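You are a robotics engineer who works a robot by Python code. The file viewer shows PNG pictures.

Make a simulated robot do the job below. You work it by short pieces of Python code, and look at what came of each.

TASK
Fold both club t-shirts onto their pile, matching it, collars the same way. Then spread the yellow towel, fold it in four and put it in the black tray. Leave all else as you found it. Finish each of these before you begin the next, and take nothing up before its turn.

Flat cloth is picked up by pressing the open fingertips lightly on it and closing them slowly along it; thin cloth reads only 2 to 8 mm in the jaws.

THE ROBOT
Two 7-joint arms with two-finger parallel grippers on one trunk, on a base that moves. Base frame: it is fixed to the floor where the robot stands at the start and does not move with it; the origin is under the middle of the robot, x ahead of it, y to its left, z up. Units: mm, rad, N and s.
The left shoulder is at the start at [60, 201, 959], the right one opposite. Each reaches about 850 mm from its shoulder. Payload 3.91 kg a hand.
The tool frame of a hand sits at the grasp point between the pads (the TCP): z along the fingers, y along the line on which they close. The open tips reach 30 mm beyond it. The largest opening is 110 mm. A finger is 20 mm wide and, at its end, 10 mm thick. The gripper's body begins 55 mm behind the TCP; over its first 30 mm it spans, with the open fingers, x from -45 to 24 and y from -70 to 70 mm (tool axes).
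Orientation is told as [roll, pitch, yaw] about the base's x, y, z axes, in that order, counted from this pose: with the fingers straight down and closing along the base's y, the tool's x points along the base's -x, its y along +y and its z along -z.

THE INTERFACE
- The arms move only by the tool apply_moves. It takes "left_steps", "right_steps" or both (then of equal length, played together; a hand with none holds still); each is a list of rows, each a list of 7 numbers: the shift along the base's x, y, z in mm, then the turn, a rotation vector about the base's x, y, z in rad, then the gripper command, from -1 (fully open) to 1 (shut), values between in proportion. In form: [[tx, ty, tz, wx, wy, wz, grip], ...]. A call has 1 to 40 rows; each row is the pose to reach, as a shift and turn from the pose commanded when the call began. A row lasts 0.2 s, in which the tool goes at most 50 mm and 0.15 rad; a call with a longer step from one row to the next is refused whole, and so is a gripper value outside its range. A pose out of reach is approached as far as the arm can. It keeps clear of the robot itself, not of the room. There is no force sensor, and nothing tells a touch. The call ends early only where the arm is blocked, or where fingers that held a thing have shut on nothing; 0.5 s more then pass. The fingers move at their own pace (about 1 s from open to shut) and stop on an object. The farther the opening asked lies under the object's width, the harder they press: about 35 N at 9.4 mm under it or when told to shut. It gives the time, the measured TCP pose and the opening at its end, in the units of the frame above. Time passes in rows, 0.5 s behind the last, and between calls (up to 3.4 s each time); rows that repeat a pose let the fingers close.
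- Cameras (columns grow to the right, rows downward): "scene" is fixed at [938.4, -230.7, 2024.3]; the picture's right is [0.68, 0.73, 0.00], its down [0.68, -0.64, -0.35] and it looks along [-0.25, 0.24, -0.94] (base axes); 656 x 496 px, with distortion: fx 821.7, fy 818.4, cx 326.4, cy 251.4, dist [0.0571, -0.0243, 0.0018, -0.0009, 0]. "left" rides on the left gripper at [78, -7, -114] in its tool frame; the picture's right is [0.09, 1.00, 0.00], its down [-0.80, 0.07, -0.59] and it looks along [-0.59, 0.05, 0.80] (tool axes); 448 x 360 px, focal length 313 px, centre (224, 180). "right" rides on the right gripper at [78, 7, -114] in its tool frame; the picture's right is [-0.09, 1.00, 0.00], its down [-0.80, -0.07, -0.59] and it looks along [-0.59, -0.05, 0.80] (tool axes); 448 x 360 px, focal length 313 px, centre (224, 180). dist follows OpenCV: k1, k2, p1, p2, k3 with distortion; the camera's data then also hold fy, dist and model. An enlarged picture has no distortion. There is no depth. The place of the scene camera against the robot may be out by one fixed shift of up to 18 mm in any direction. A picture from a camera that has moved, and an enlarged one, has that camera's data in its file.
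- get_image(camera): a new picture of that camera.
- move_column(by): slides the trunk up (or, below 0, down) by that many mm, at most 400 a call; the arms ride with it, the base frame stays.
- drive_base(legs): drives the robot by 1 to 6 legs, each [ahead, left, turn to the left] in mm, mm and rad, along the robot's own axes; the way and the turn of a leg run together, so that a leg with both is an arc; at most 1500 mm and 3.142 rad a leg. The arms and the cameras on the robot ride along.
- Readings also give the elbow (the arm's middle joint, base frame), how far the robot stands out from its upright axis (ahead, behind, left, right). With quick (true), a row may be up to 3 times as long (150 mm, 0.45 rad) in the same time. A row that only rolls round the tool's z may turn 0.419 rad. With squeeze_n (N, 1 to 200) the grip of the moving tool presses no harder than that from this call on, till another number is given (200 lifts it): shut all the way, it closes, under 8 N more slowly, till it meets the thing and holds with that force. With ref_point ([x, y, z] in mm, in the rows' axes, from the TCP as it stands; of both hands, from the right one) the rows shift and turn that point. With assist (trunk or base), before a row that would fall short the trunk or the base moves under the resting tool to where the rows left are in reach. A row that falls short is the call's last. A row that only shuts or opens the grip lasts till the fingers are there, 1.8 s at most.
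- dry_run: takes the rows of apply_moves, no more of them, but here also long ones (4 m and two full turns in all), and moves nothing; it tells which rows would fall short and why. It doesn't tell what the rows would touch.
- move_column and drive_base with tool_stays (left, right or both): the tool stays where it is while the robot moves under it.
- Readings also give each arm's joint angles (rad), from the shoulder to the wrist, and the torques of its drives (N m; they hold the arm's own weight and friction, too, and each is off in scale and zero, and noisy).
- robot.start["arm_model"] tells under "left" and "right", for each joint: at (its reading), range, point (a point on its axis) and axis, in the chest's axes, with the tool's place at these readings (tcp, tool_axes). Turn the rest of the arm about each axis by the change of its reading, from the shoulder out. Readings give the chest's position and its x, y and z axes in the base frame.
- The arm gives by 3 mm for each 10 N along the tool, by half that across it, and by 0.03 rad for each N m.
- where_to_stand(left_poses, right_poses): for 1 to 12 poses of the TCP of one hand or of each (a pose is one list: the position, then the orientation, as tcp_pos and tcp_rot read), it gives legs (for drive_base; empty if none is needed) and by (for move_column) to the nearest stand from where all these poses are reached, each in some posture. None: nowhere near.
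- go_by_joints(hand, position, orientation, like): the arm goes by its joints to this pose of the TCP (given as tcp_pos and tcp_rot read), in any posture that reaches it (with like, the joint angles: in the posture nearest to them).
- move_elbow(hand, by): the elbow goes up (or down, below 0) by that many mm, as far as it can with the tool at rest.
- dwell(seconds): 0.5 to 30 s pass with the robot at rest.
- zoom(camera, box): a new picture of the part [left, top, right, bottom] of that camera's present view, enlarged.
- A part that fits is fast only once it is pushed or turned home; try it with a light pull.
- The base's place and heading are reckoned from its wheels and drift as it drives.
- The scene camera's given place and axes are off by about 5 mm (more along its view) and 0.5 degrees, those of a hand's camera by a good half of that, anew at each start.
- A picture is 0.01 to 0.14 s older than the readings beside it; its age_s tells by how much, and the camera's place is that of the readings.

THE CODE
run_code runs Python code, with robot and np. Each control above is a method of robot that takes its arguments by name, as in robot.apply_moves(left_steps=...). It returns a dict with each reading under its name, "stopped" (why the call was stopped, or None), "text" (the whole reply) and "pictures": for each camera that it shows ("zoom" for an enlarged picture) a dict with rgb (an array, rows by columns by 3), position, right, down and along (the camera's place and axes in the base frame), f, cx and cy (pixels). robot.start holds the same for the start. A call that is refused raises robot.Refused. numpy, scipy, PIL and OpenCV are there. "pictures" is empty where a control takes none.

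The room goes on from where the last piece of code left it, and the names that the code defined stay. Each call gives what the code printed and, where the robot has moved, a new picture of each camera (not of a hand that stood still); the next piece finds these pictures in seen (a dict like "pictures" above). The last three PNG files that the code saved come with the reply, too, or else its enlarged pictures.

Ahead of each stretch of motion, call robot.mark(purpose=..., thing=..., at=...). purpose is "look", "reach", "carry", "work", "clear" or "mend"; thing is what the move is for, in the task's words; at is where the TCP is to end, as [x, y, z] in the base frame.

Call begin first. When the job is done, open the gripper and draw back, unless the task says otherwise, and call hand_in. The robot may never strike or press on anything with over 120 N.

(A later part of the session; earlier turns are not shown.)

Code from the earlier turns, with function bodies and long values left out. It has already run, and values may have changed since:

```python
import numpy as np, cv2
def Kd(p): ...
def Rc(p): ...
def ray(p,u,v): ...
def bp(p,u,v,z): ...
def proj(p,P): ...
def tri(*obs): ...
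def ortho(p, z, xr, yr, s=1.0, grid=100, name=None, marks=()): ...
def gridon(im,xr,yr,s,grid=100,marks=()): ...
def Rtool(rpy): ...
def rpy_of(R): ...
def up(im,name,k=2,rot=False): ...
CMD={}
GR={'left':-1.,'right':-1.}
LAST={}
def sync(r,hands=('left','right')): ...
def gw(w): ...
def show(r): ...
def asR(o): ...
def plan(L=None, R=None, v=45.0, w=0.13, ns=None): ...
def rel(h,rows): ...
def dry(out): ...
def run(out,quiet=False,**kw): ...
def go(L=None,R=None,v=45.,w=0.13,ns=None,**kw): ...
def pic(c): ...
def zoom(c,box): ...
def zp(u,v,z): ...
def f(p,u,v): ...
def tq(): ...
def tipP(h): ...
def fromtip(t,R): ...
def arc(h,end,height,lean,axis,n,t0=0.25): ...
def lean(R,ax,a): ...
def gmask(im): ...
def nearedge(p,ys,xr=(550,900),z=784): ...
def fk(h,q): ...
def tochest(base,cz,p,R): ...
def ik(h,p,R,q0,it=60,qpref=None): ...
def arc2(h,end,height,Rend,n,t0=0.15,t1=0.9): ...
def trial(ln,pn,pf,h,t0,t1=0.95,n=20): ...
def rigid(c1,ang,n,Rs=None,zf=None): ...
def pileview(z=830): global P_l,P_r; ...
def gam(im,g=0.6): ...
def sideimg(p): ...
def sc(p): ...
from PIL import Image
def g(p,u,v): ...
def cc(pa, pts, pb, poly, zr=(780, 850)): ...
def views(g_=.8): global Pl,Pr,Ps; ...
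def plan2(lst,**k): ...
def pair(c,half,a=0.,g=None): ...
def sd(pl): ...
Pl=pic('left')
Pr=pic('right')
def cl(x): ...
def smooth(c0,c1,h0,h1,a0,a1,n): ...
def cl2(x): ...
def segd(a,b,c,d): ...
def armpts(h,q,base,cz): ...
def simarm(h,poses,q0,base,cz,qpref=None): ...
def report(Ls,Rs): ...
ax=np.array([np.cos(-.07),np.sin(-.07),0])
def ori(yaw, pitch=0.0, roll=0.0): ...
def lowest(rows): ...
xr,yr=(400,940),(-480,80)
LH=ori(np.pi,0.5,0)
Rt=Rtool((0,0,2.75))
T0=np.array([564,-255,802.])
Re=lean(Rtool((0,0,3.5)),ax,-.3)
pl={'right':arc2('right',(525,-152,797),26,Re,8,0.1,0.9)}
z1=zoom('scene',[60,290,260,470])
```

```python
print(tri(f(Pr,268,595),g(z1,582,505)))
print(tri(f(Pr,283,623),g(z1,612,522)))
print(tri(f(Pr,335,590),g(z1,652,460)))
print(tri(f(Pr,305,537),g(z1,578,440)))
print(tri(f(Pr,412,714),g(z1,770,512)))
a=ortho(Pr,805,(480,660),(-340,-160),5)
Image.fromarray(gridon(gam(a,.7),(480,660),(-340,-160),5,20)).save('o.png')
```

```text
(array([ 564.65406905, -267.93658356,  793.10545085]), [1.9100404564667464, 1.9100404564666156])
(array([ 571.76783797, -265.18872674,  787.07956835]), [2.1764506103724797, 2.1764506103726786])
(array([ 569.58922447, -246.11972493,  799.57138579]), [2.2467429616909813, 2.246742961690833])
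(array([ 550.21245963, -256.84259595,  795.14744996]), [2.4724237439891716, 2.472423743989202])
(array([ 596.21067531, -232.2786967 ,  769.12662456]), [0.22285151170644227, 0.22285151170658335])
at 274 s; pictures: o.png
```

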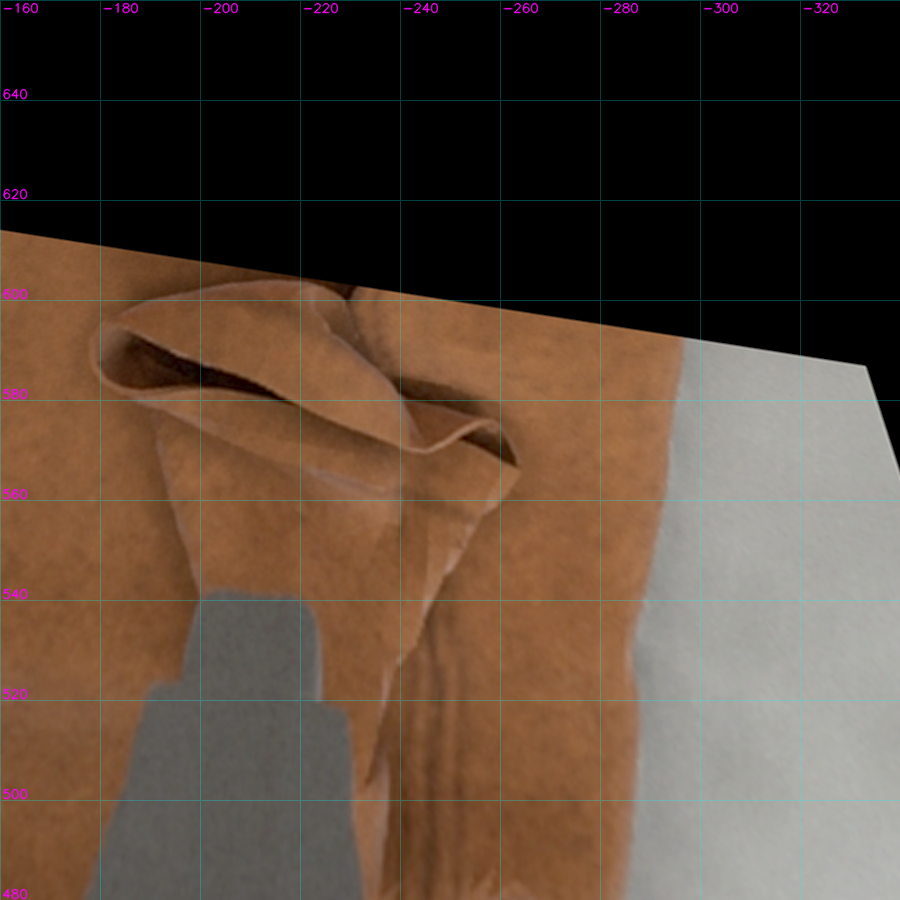

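```python
robot.mark(purpose='mend',thing='orange club t-shirt, tip of the right sleeve',at=[556,-247,819])
GR['right']=1.
Rt=Rtool((0,0,2.70)); cT=np.array([np.sin(.44),np.cos(.44),0]); T0=np.array([557,-246,788.])
go(R=[(fromtip(T0+[0,4,38],Rt),Rt,gw(36)),(fromtip(T0+[0,0,26],Rt),Rt,gw(36)),(fromtip(T0,Rt),Rt,None)],ns=[4,1,2])
views()
```

```text
t 276.1 stopped: None
left [755.9, 0.9, 925.9] [-0.002, 0.496, 3.07] w 30.9 q [0.567, 0.833, 0.654, 1.805, -1.642, 0.635, -2.056] elb [472.0, 184.0, 1287.0]
right [557.0, -246.2, 817.6] [0.0, 0.0, 2.7] w 35.9 q [0.176, 1.293, 0.702, 1.925, -1.55, 1.019, -1.133] elb [553.0, -512.0, 1187.0]
base [183.4, -210.4, -0.038] chest [187.8, -210.2, 1119.4]
at 276 s; pictures: scene, right, l.png, r.png
```

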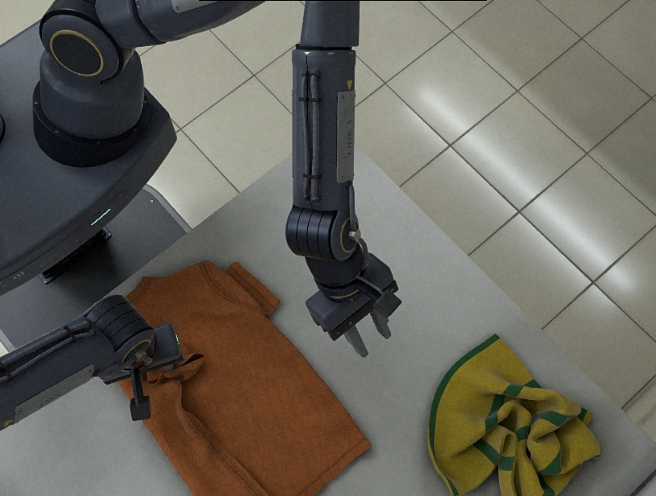

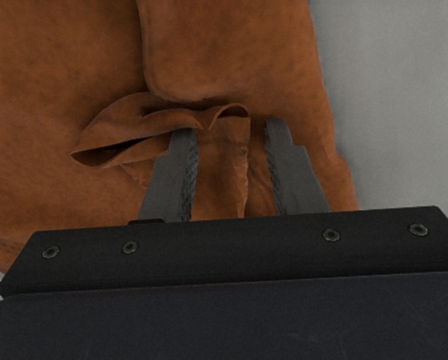

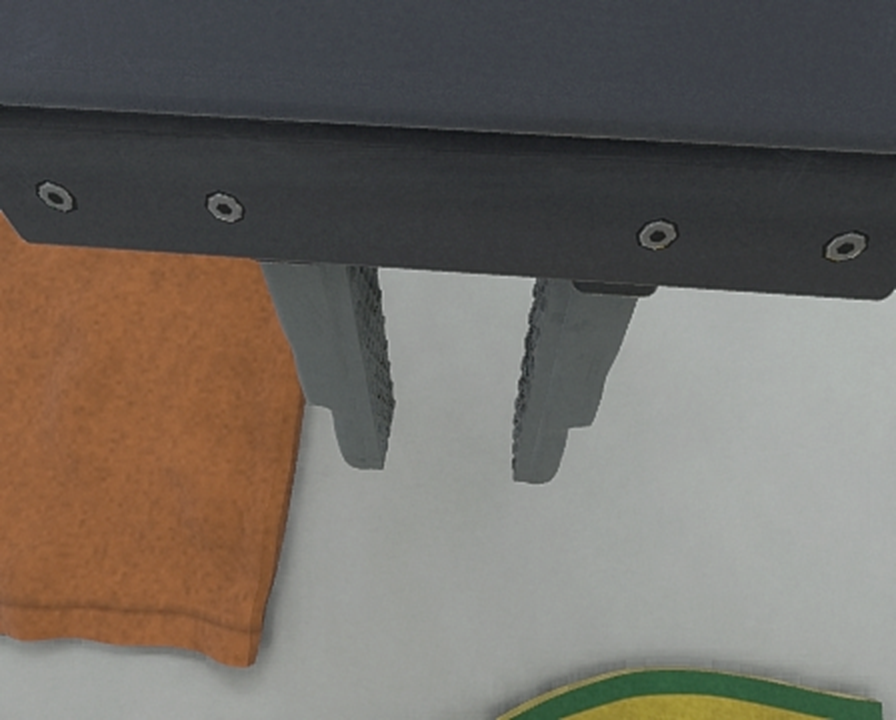

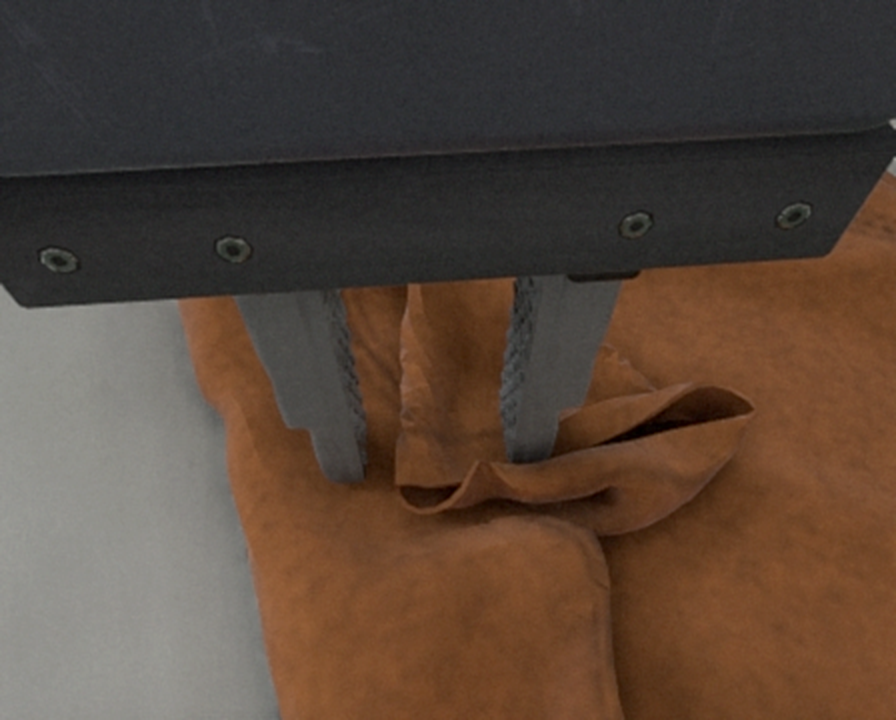

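```python
go(R=[(fromtip(T0-8*cT,Rt),Rt,1.),(fromtip(T0-8*cT+[0,0,8],Rt),Rt,1.)],ns=[5,2])
if LAST['right_gripper_width']>1.5:
    robot.mark(purpose='work',thing='orange club t-shirt, open the right sleeve across the back',at=[524,-150,826])
    Re=lean(Rtool((0,0,3.4)),ax,-.35)
    pl={'right':arc2('right',(523,-160,799),42,Re,8,0.1,0.9)}
    if sd(pl): run(pl)
views()
z1=zoom('scene',[60,290,260,470]); up(gam(z1['rgb'],.6),'s.png',2)
```

```text
t 278.8 stopped: None
left [755.9, 0.9, 925.9] [-0.002, 0.496, 3.07] w 30.9 q [0.569, 0.833, 0.654, 1.805, -1.642, 0.635, -2.056] elb [472.0, 184.0, 1287.0]
right [553.4, -253.5, 825.8] [0.002, -0.004, 2.702] w 2.6 q [0.19, 1.26, 0.709, 1.955, -1.534, 1.018, -1.141] elb [549.0, -520.0, 1195.0]
base [183.4, -210.5, -0.038] chest [187.7, -210.2, 1119.3]
8 rows OK
t 281.4 stopped: None
left [755.9, 1.4, 925.7] [0.0, 0.496, 3.072] w 30.9 q [0.567, 0.831, 0.656, 1.805, -1.639, 0.637, -2.059] elb [471.0, 184.0, 1287.0]
right [523.6, -150.2, 827.1] [0.33, -0.112, -2.899] w 2.6 q [-0.265, 1.501, 0.726, 1.607, -1.34, 1.408, -1.712] elb [565.0, -352.0, 1171.0]
base [183.4, -210.4, -0.038] chest [187.7, -209.6, 1118.4]
at 281 s; pictures: scene, right, l.png, r.png, s.png
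```

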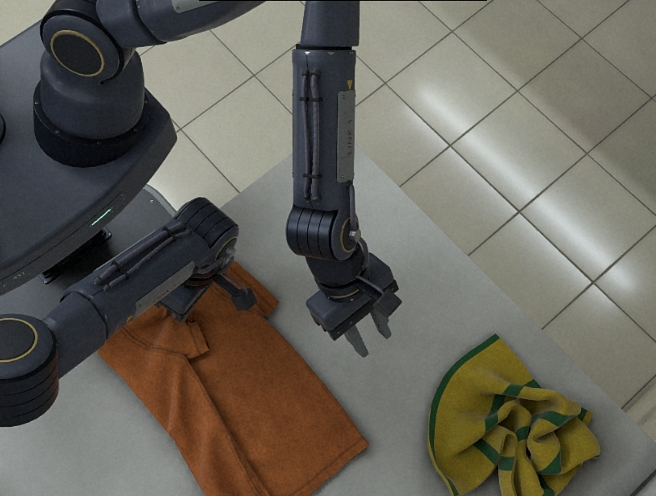

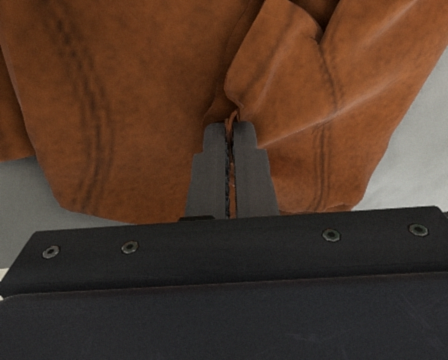

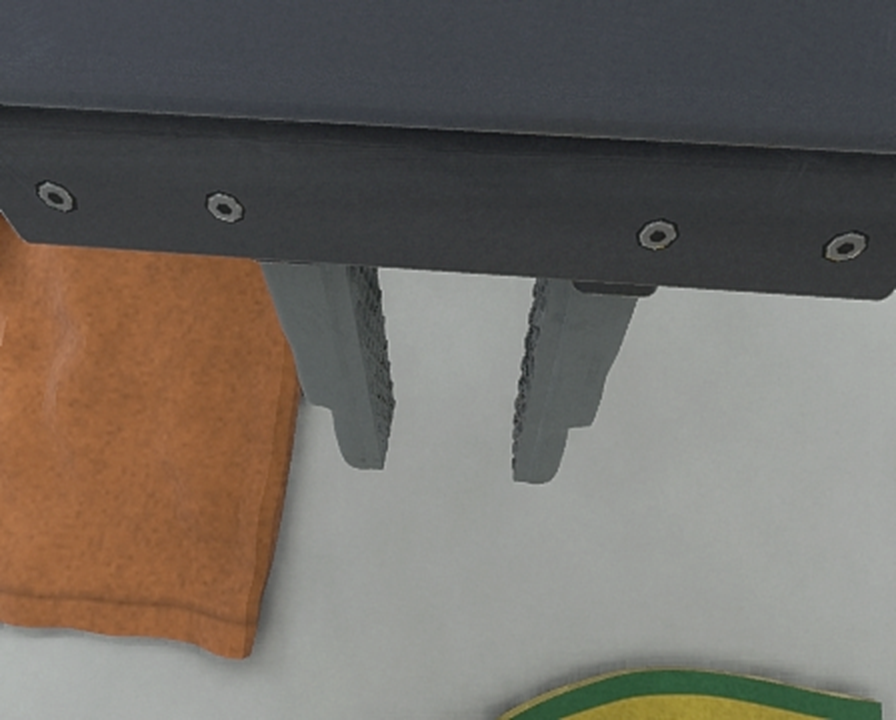

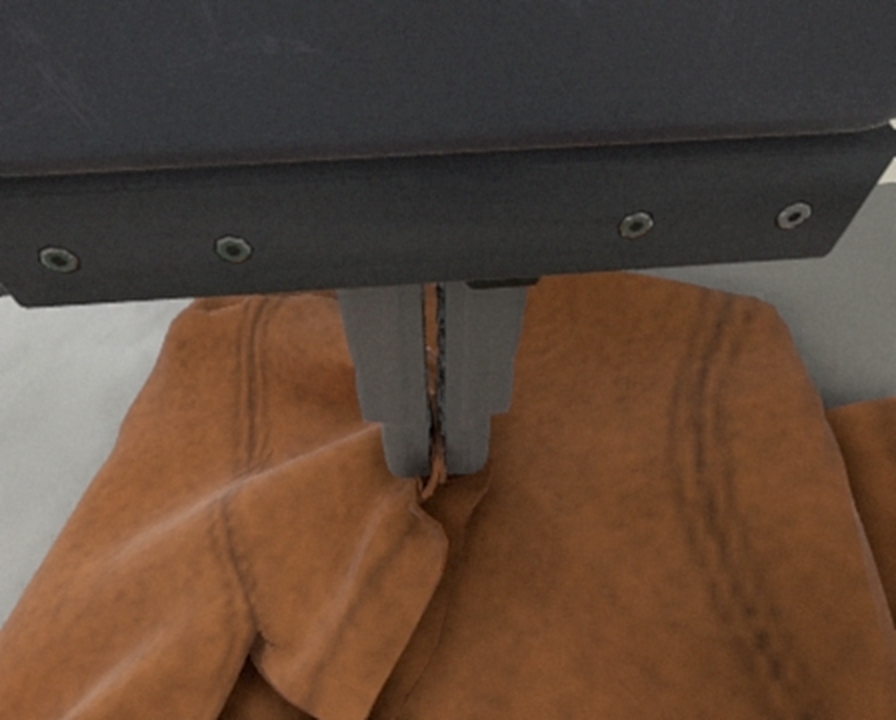

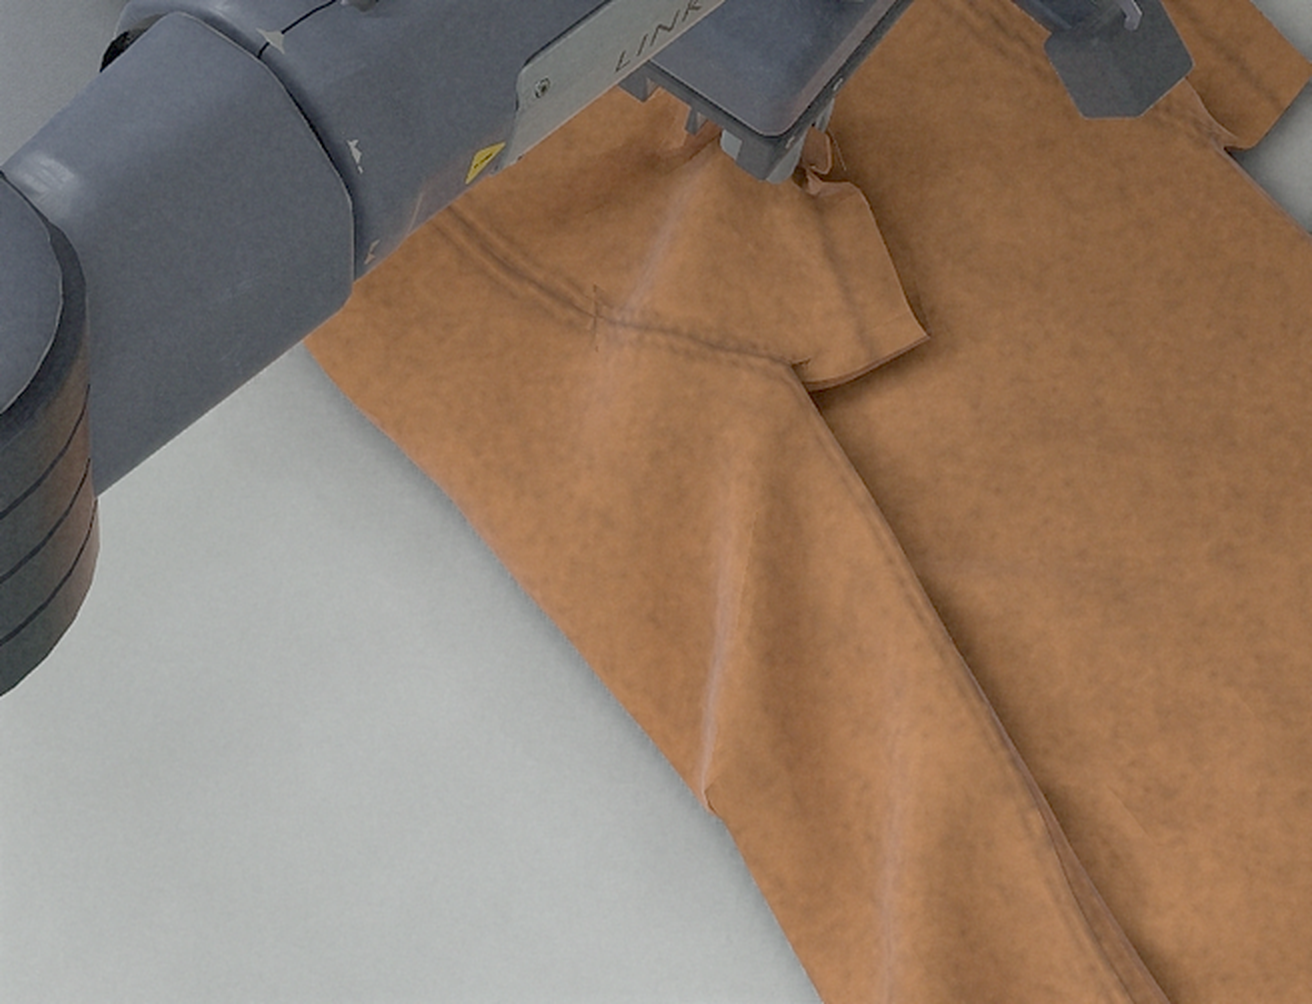

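```python
z2=zoom('scene',[40,250,400,496])
ortho(sc(z2),788,xr,yr,1.9,50,'o.png');
```

```text
at 281 s; pictures: o.png
```

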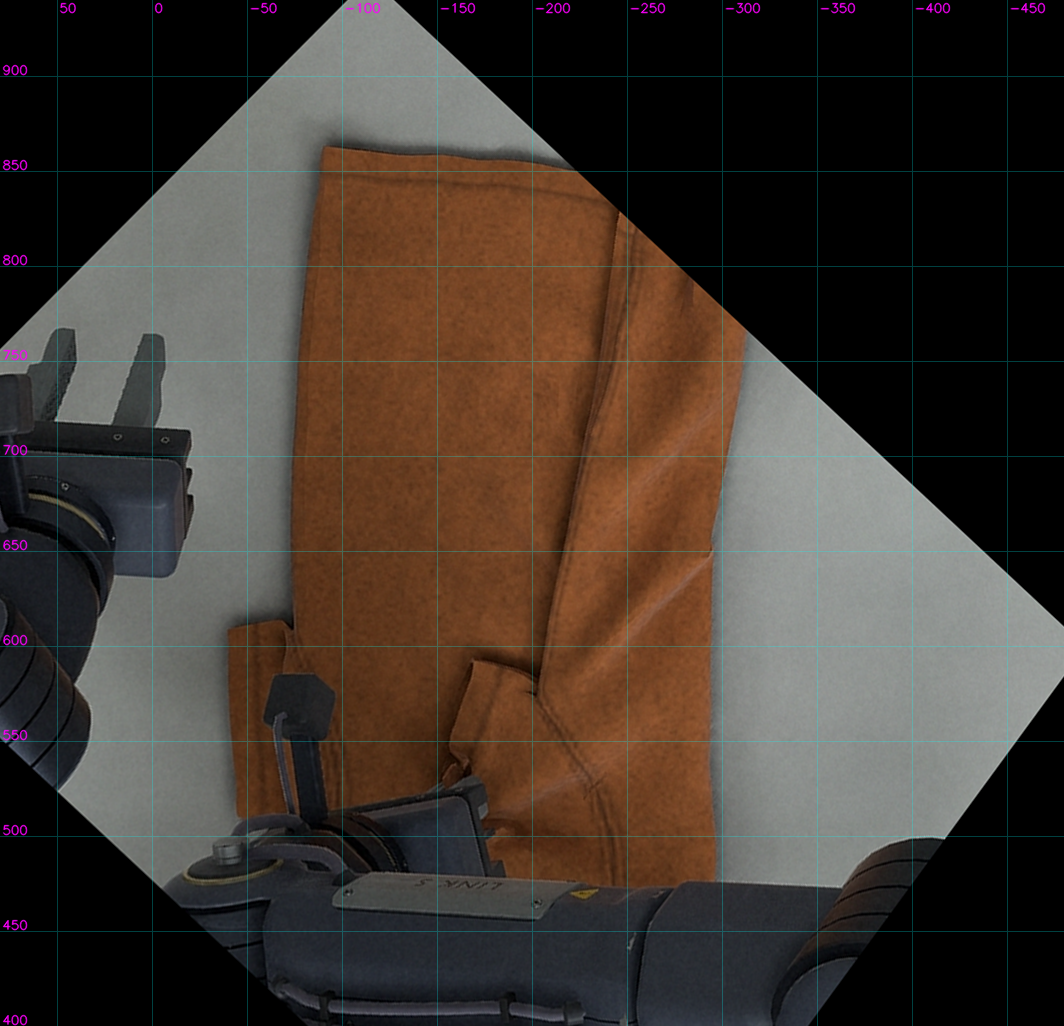

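```python
go(R=[(fromtip((542,-178,795),Re),Re,None)],ns=[3])
z2=zoom('scene',[40,250,400,496]);views()
ortho(sc(z2),788,xr,yr,1.9,50,'o.png');
```

```text
t 282.4 stopped: None
left [756.0, 1.3, 925.8] [0.0, 0.496, 3.072] w 30.9 q [0.567, 0.831, 0.656, 1.805, -1.639, 0.635, -2.059] elb [472.0, 184.0, 1287.0]
right [542.8, -168.5, 823.5] [0.328, -0.114, -2.901] w 2.6 q [-0.209, 1.487, 0.716, 1.604, -1.365, 1.405, -1.765] elb [569.0, -372.0, 1169.0]
base [183.4, -210.4, -0.038] chest [187.8, -209.8, 1118.6]
at 282 s; pictures: scene, right, l.png, r.png, o.png
```

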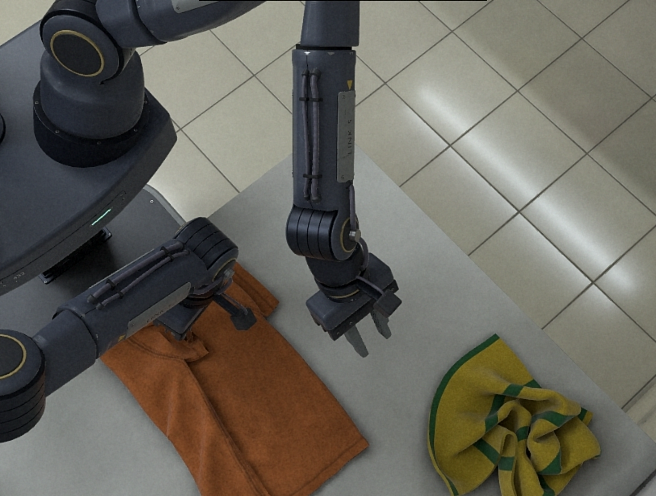

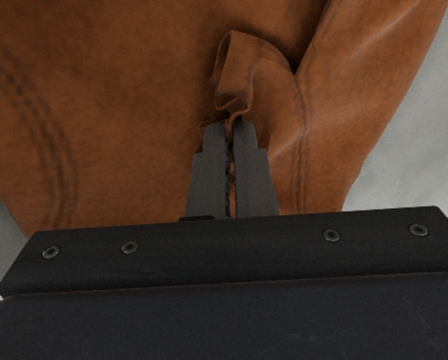

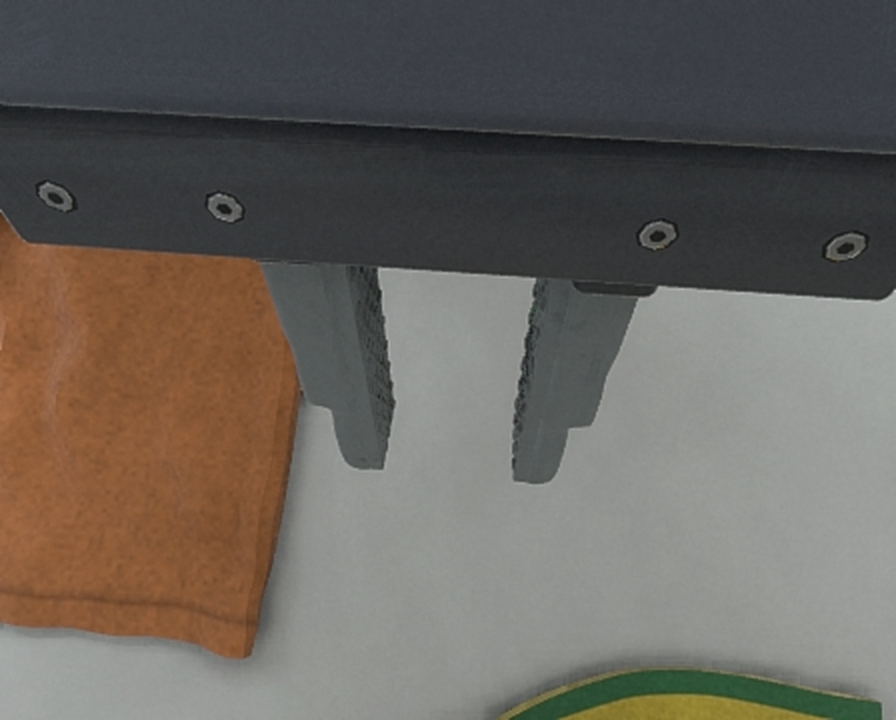

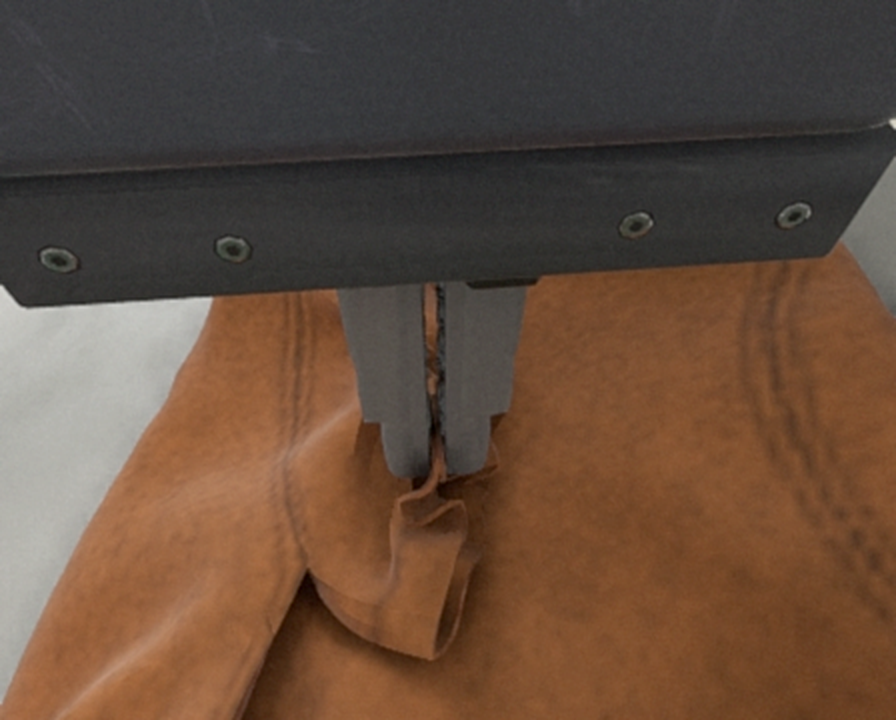

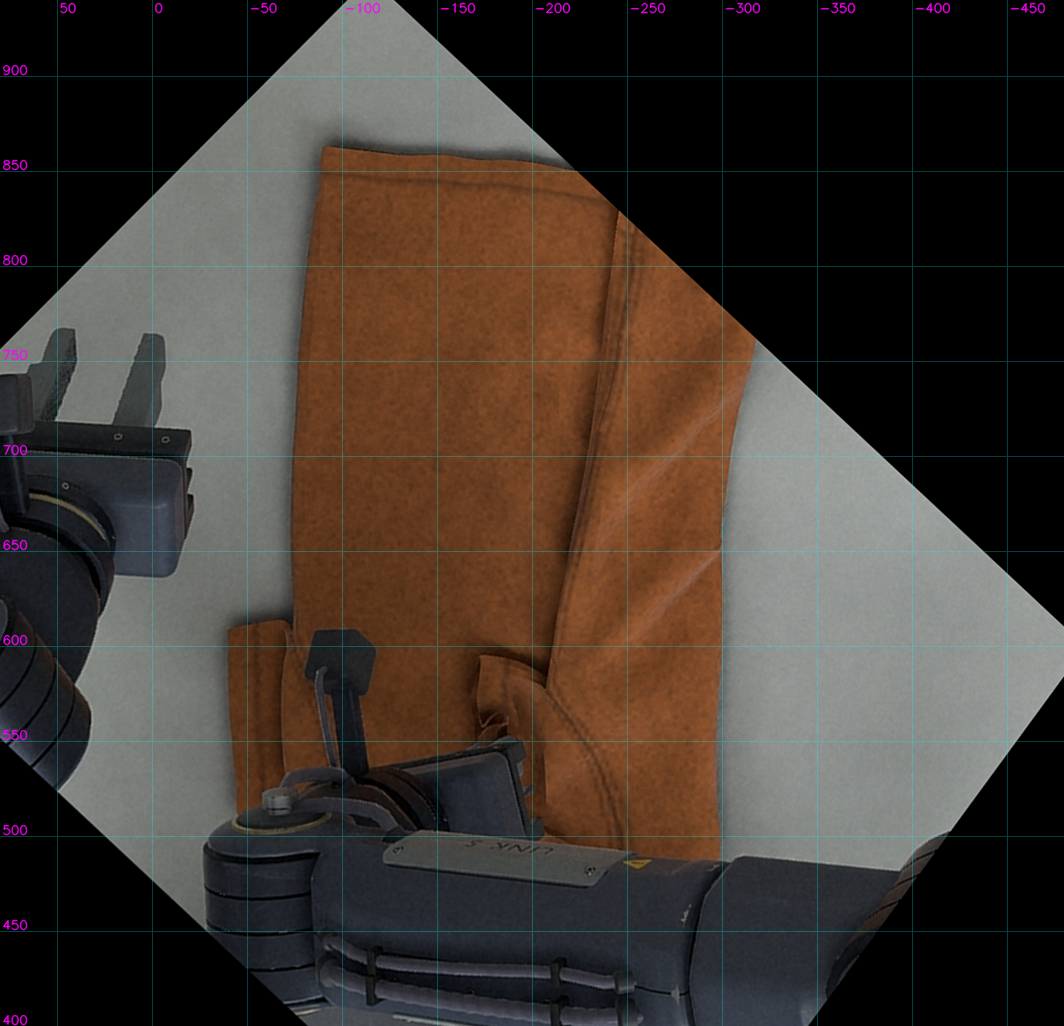

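```python
robot.mark(purpose='reach',thing='orange club t-shirt, left cuff and hem corner',at=[530,-62,860])
RC=ori(np.pi/2,0,0.25); Rmid=ori(2.7,0,0)
pl=plan(L=[None,None,None,(fromtip((850,-108,850),LH),LH,gw(30))],
        R=[(fromtip((530,-166,797),Re),Re,None),(fromtip((527,-158,799),Re),Re,gw(20)),(fromtip((524,-140,835),Re),Re,gw(28)),(fromtip((530,-56,840),RC),RC,gw(30))],ns=[1,3,2,0])
if sd(pl): run(pl)
views()
z2=zoom('scene',[40,250,400,496])
a=ortho(Pr,784,(460,640),(-130,30),4);b=ortho(Pl,784,(740,920),(-200,-40),4)
Image.fromarray(np.hstack([gridon(gam(a,.7),(460,640),(-130,30),4,20),gridon(gam(b,.7),(740,920),(-200,-40),4,20)])).save('o.png')
```

```text
22 rows OK
t 287.2 stopped: None
left [835.6, -107.0, 875.6] [-0.002, 0.496, 3.07] w 30.9 q [0.279, 1.171, 0.611, 1.414, -1.66, 0.749, -2.032] elb [557.0, 102.0, 1214.0]
right [529.4, -64.3, 869.0] [0.005, -0.246, 1.501] w 30.7 q [-0.255, 1.307, 0.693, 1.747, -1.344, 0.784, 0.22] elb [554.0, -380.0, 1231.0]
base [183.4, -210.5, -0.038] chest [188.0, -210.1, 1119.3]
at 287 s; pictures: scene, right, left, l.png, r.png, o.png
```

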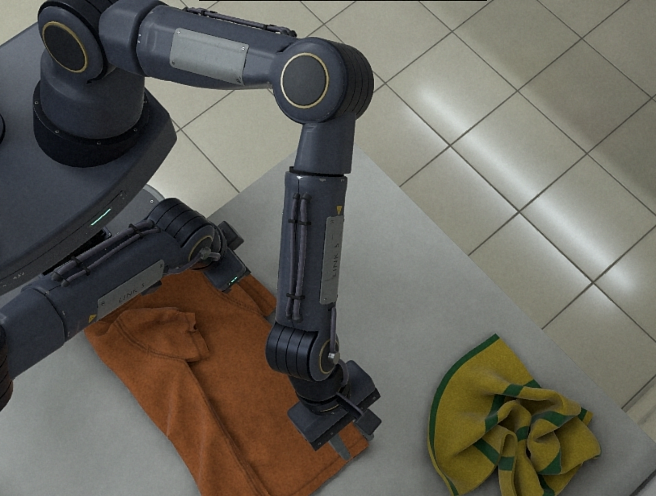

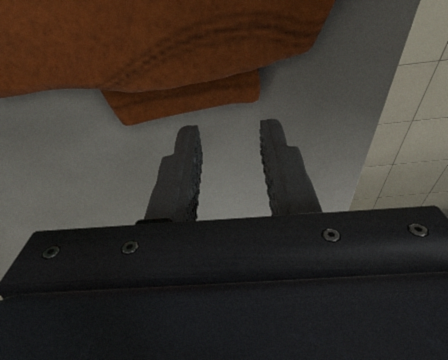

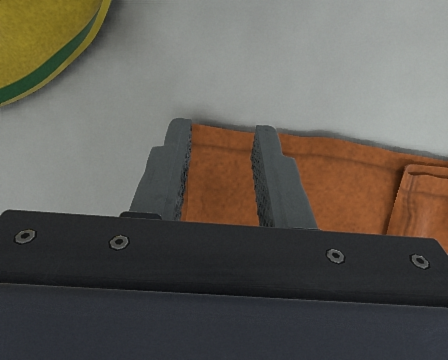

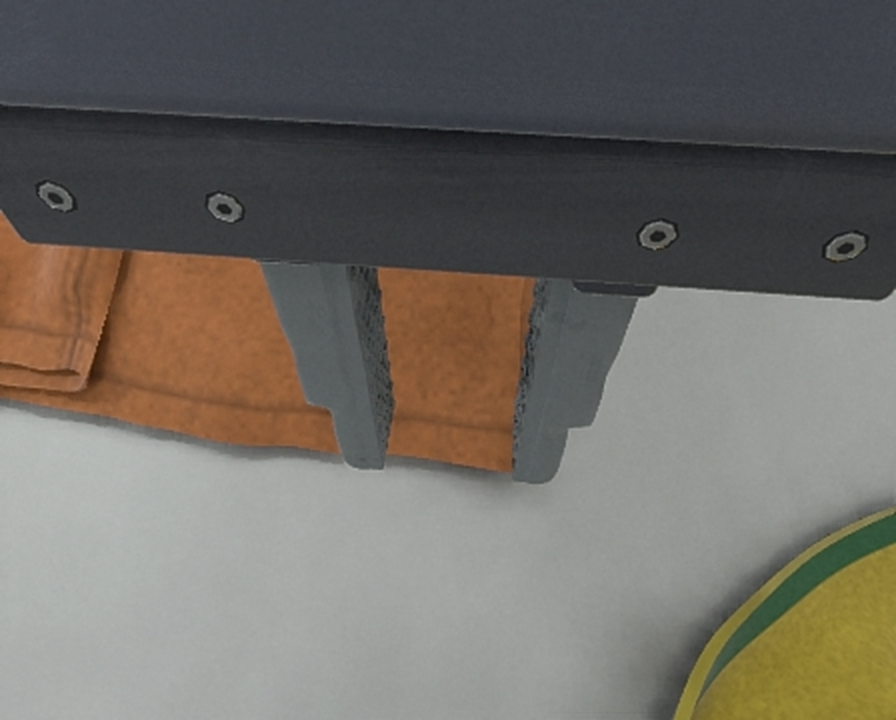

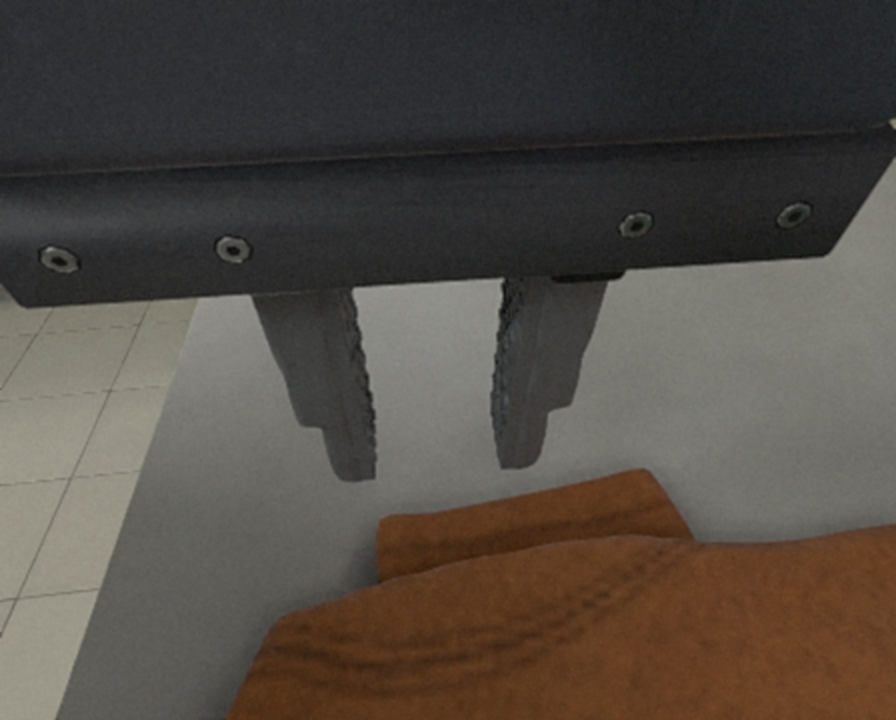

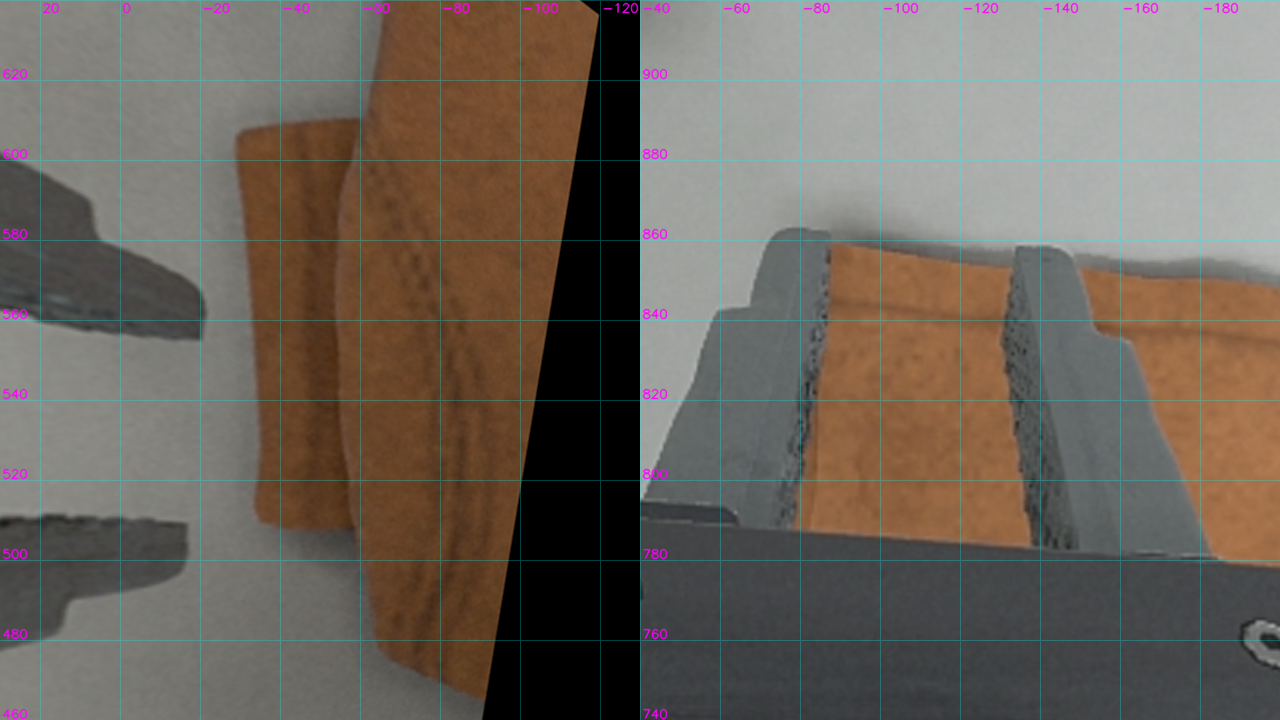

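```python
RC=ori(np.pi/2,0,0.15); CB=np.array([528,-49,781.]); HB=np.array([848,-104,784.5])
pl=plan(L=[(fromtip(HB+[0,0,18],LH),LH,None),(fromtip(HB,LH),LH,None)],R=[(fromtip(CB+[0,0,18],RC),RC,None),(fromtip(CB,RC),RC,None)],ns=[2,2])
if sd(pl): run(pl)
print(CMD['left'][0],CMD['right'][0])
views()
```

```text
4 rows OK
t 289.0 stopped: None
left [833.8, -103.1, 812.5] [0.007, 0.503, 3.075] w 29.9 q [0.3, 1.29, 0.552, 1.37, -1.799, 0.67, -1.936] elb [568.0, 98.0, 1174.0]
right [527.6, -54.1, 813.5] [-0.005, -0.15, 1.503] w 27.8 q [-0.333, 1.447, 0.618, 1.625, -1.379, 0.817, 0.237] elb [557.0, -339.0, 1196.0]
base [183.4, -210.5, -0.038] chest [187.3, -210.2, 1118.3]
[ 833.65245723 -102.99402838  810.82747686] [527.68643615 -53.47216476 810.66313234]
at 289 s; pictures: scene, right, left, l.png, r.png
```

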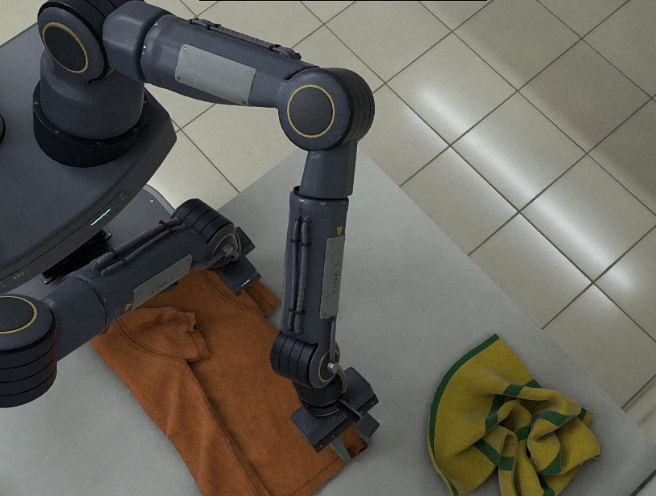

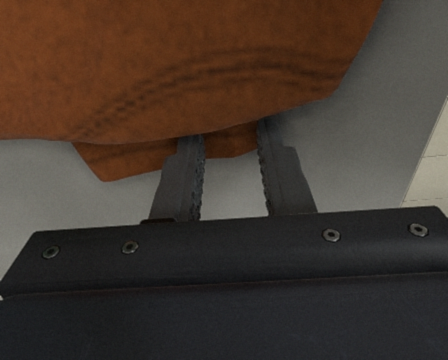

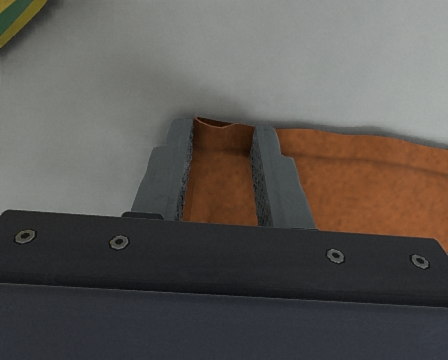

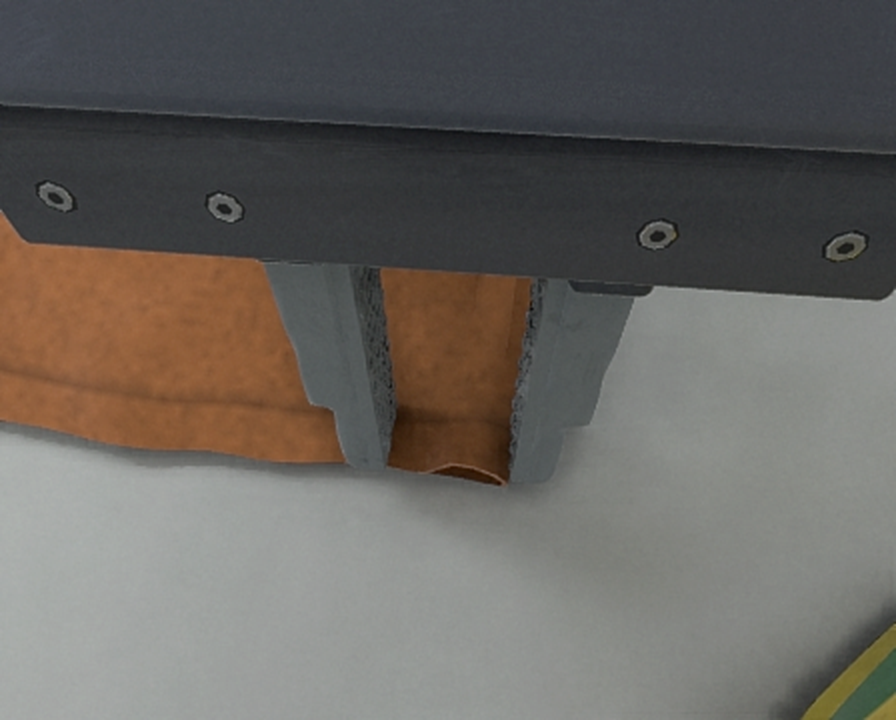

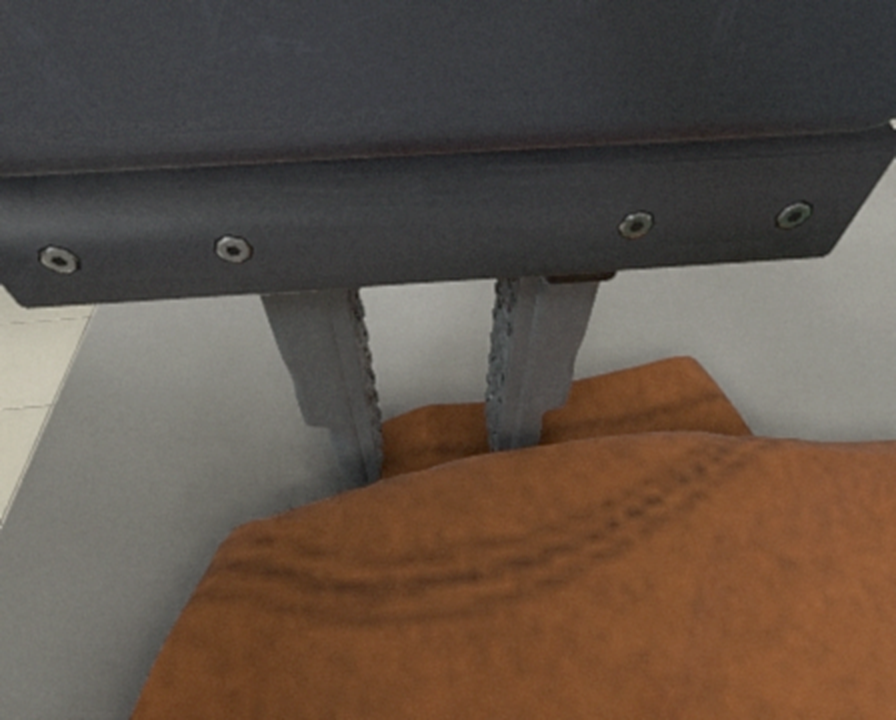

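```python
go(L=[(fromtip(HB+[0,-6,-0.5],LH),LH,1.),(fromtip(HB+[0,-6,5],LH),LH,1.)],R=[(fromtip(CB+[4,5,.5],RC),RC,1.),(fromtip(CB+[4,8,5],RC),RC,1.)],ns=[5,2])
views()
```

```text
t 291.0 stopped: None
left [834.1, -109.1, 815.0] [0.004, 0.494, 3.075] w 3.4 q [0.283, 1.29, 0.552, 1.365, -1.778, 0.682, -1.943] elb [569.0, 93.0, 1176.0]
right [531.2, -46.0, 815.8] [0.0, -0.143, 1.499] w 4.4 q [-0.346, 1.456, 0.63, 1.588, -1.349, 0.838, 0.209] elb [556.0, -333.0, 1194.0]
base [183.4, -210.4, -0.038] chest [188.1, -209.9, 1118.2]
at 291 s; pictures: scene, right, left, l.png, r.png
```

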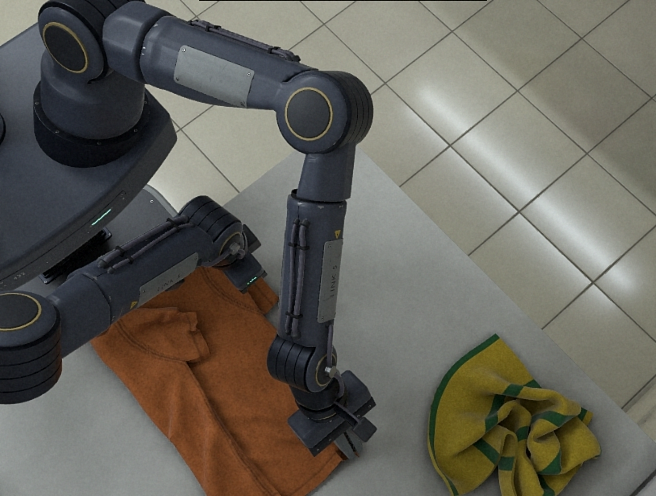

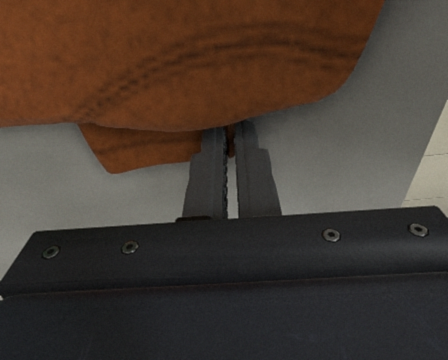

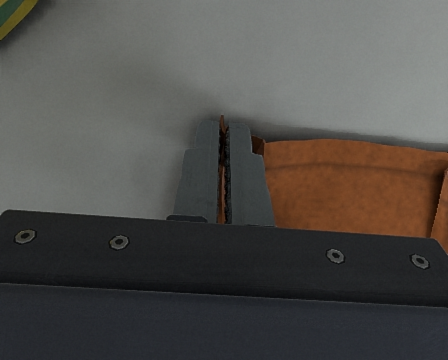

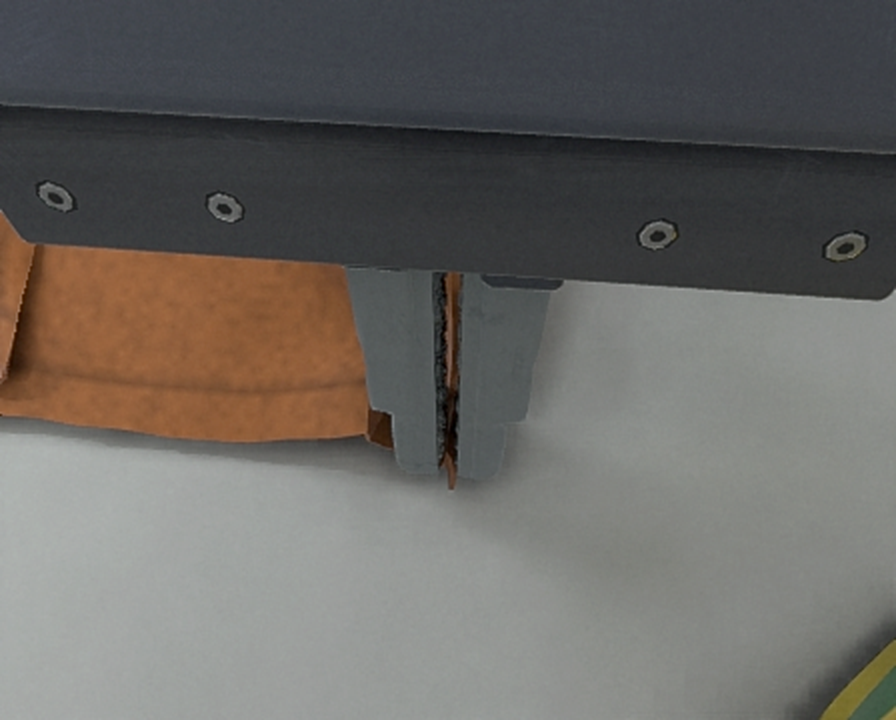

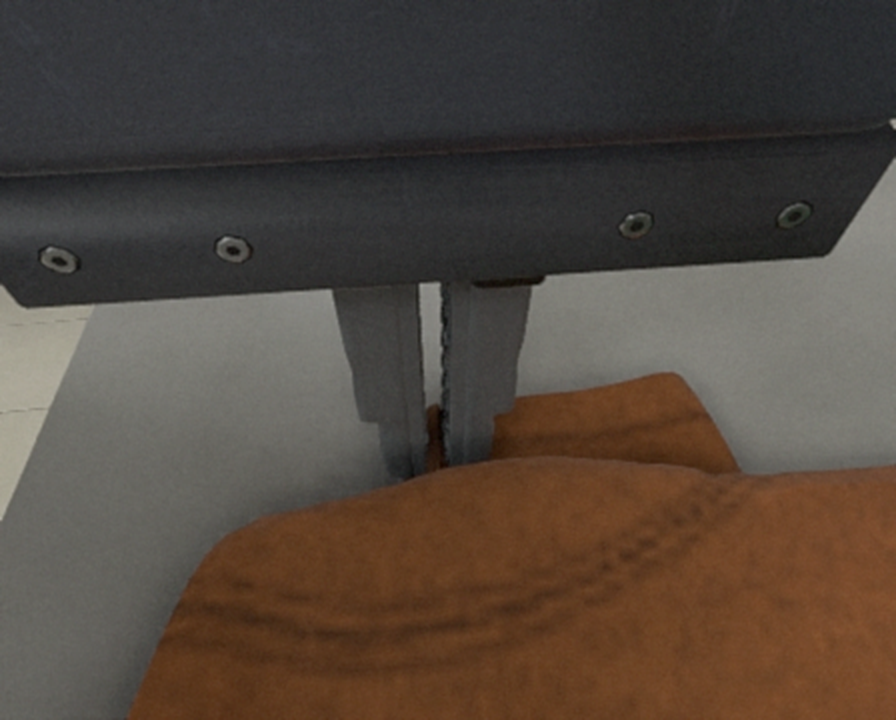

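```python
robot.mark(purpose='work',thing='orange club t-shirt, fold the left side in',at=[545,-265,825])
Rp=ori(np.pi/2-.25,0,0.25)
pl=plan(R=[(fromtip((552,4,800),Rp),Rp,None)],ns=[4])
if sd(pl): run(pl)
views()
z2=zoom('scene',[40,250,400,496])
ortho(sc(z2),788,xr,yr,1.9,50,'o.png');
```

```text
4 rows OK
t 292.3 stopped: None
left [834.2, -108.9, 814.9] [0.004, 0.494, 3.075] w 3.4 q [0.283, 1.29, 0.55, 1.365, -1.778, 0.682, -1.941] elb [569.0, 93.0, 1176.0]
right [551.3, -4.3, 829.2] [0.065, -0.243, 1.248] w 4.4 q [-0.36, 1.489, 0.674, 1.475, -1.319, 0.796, 0.377] elb [556.0, -325.0, 1186.0]
base [183.4, -210.5, -0.038] chest [188.1, -209.8, 1118.8]
at 292 s; pictures: scene, right, l.png, r.png, o.png
```

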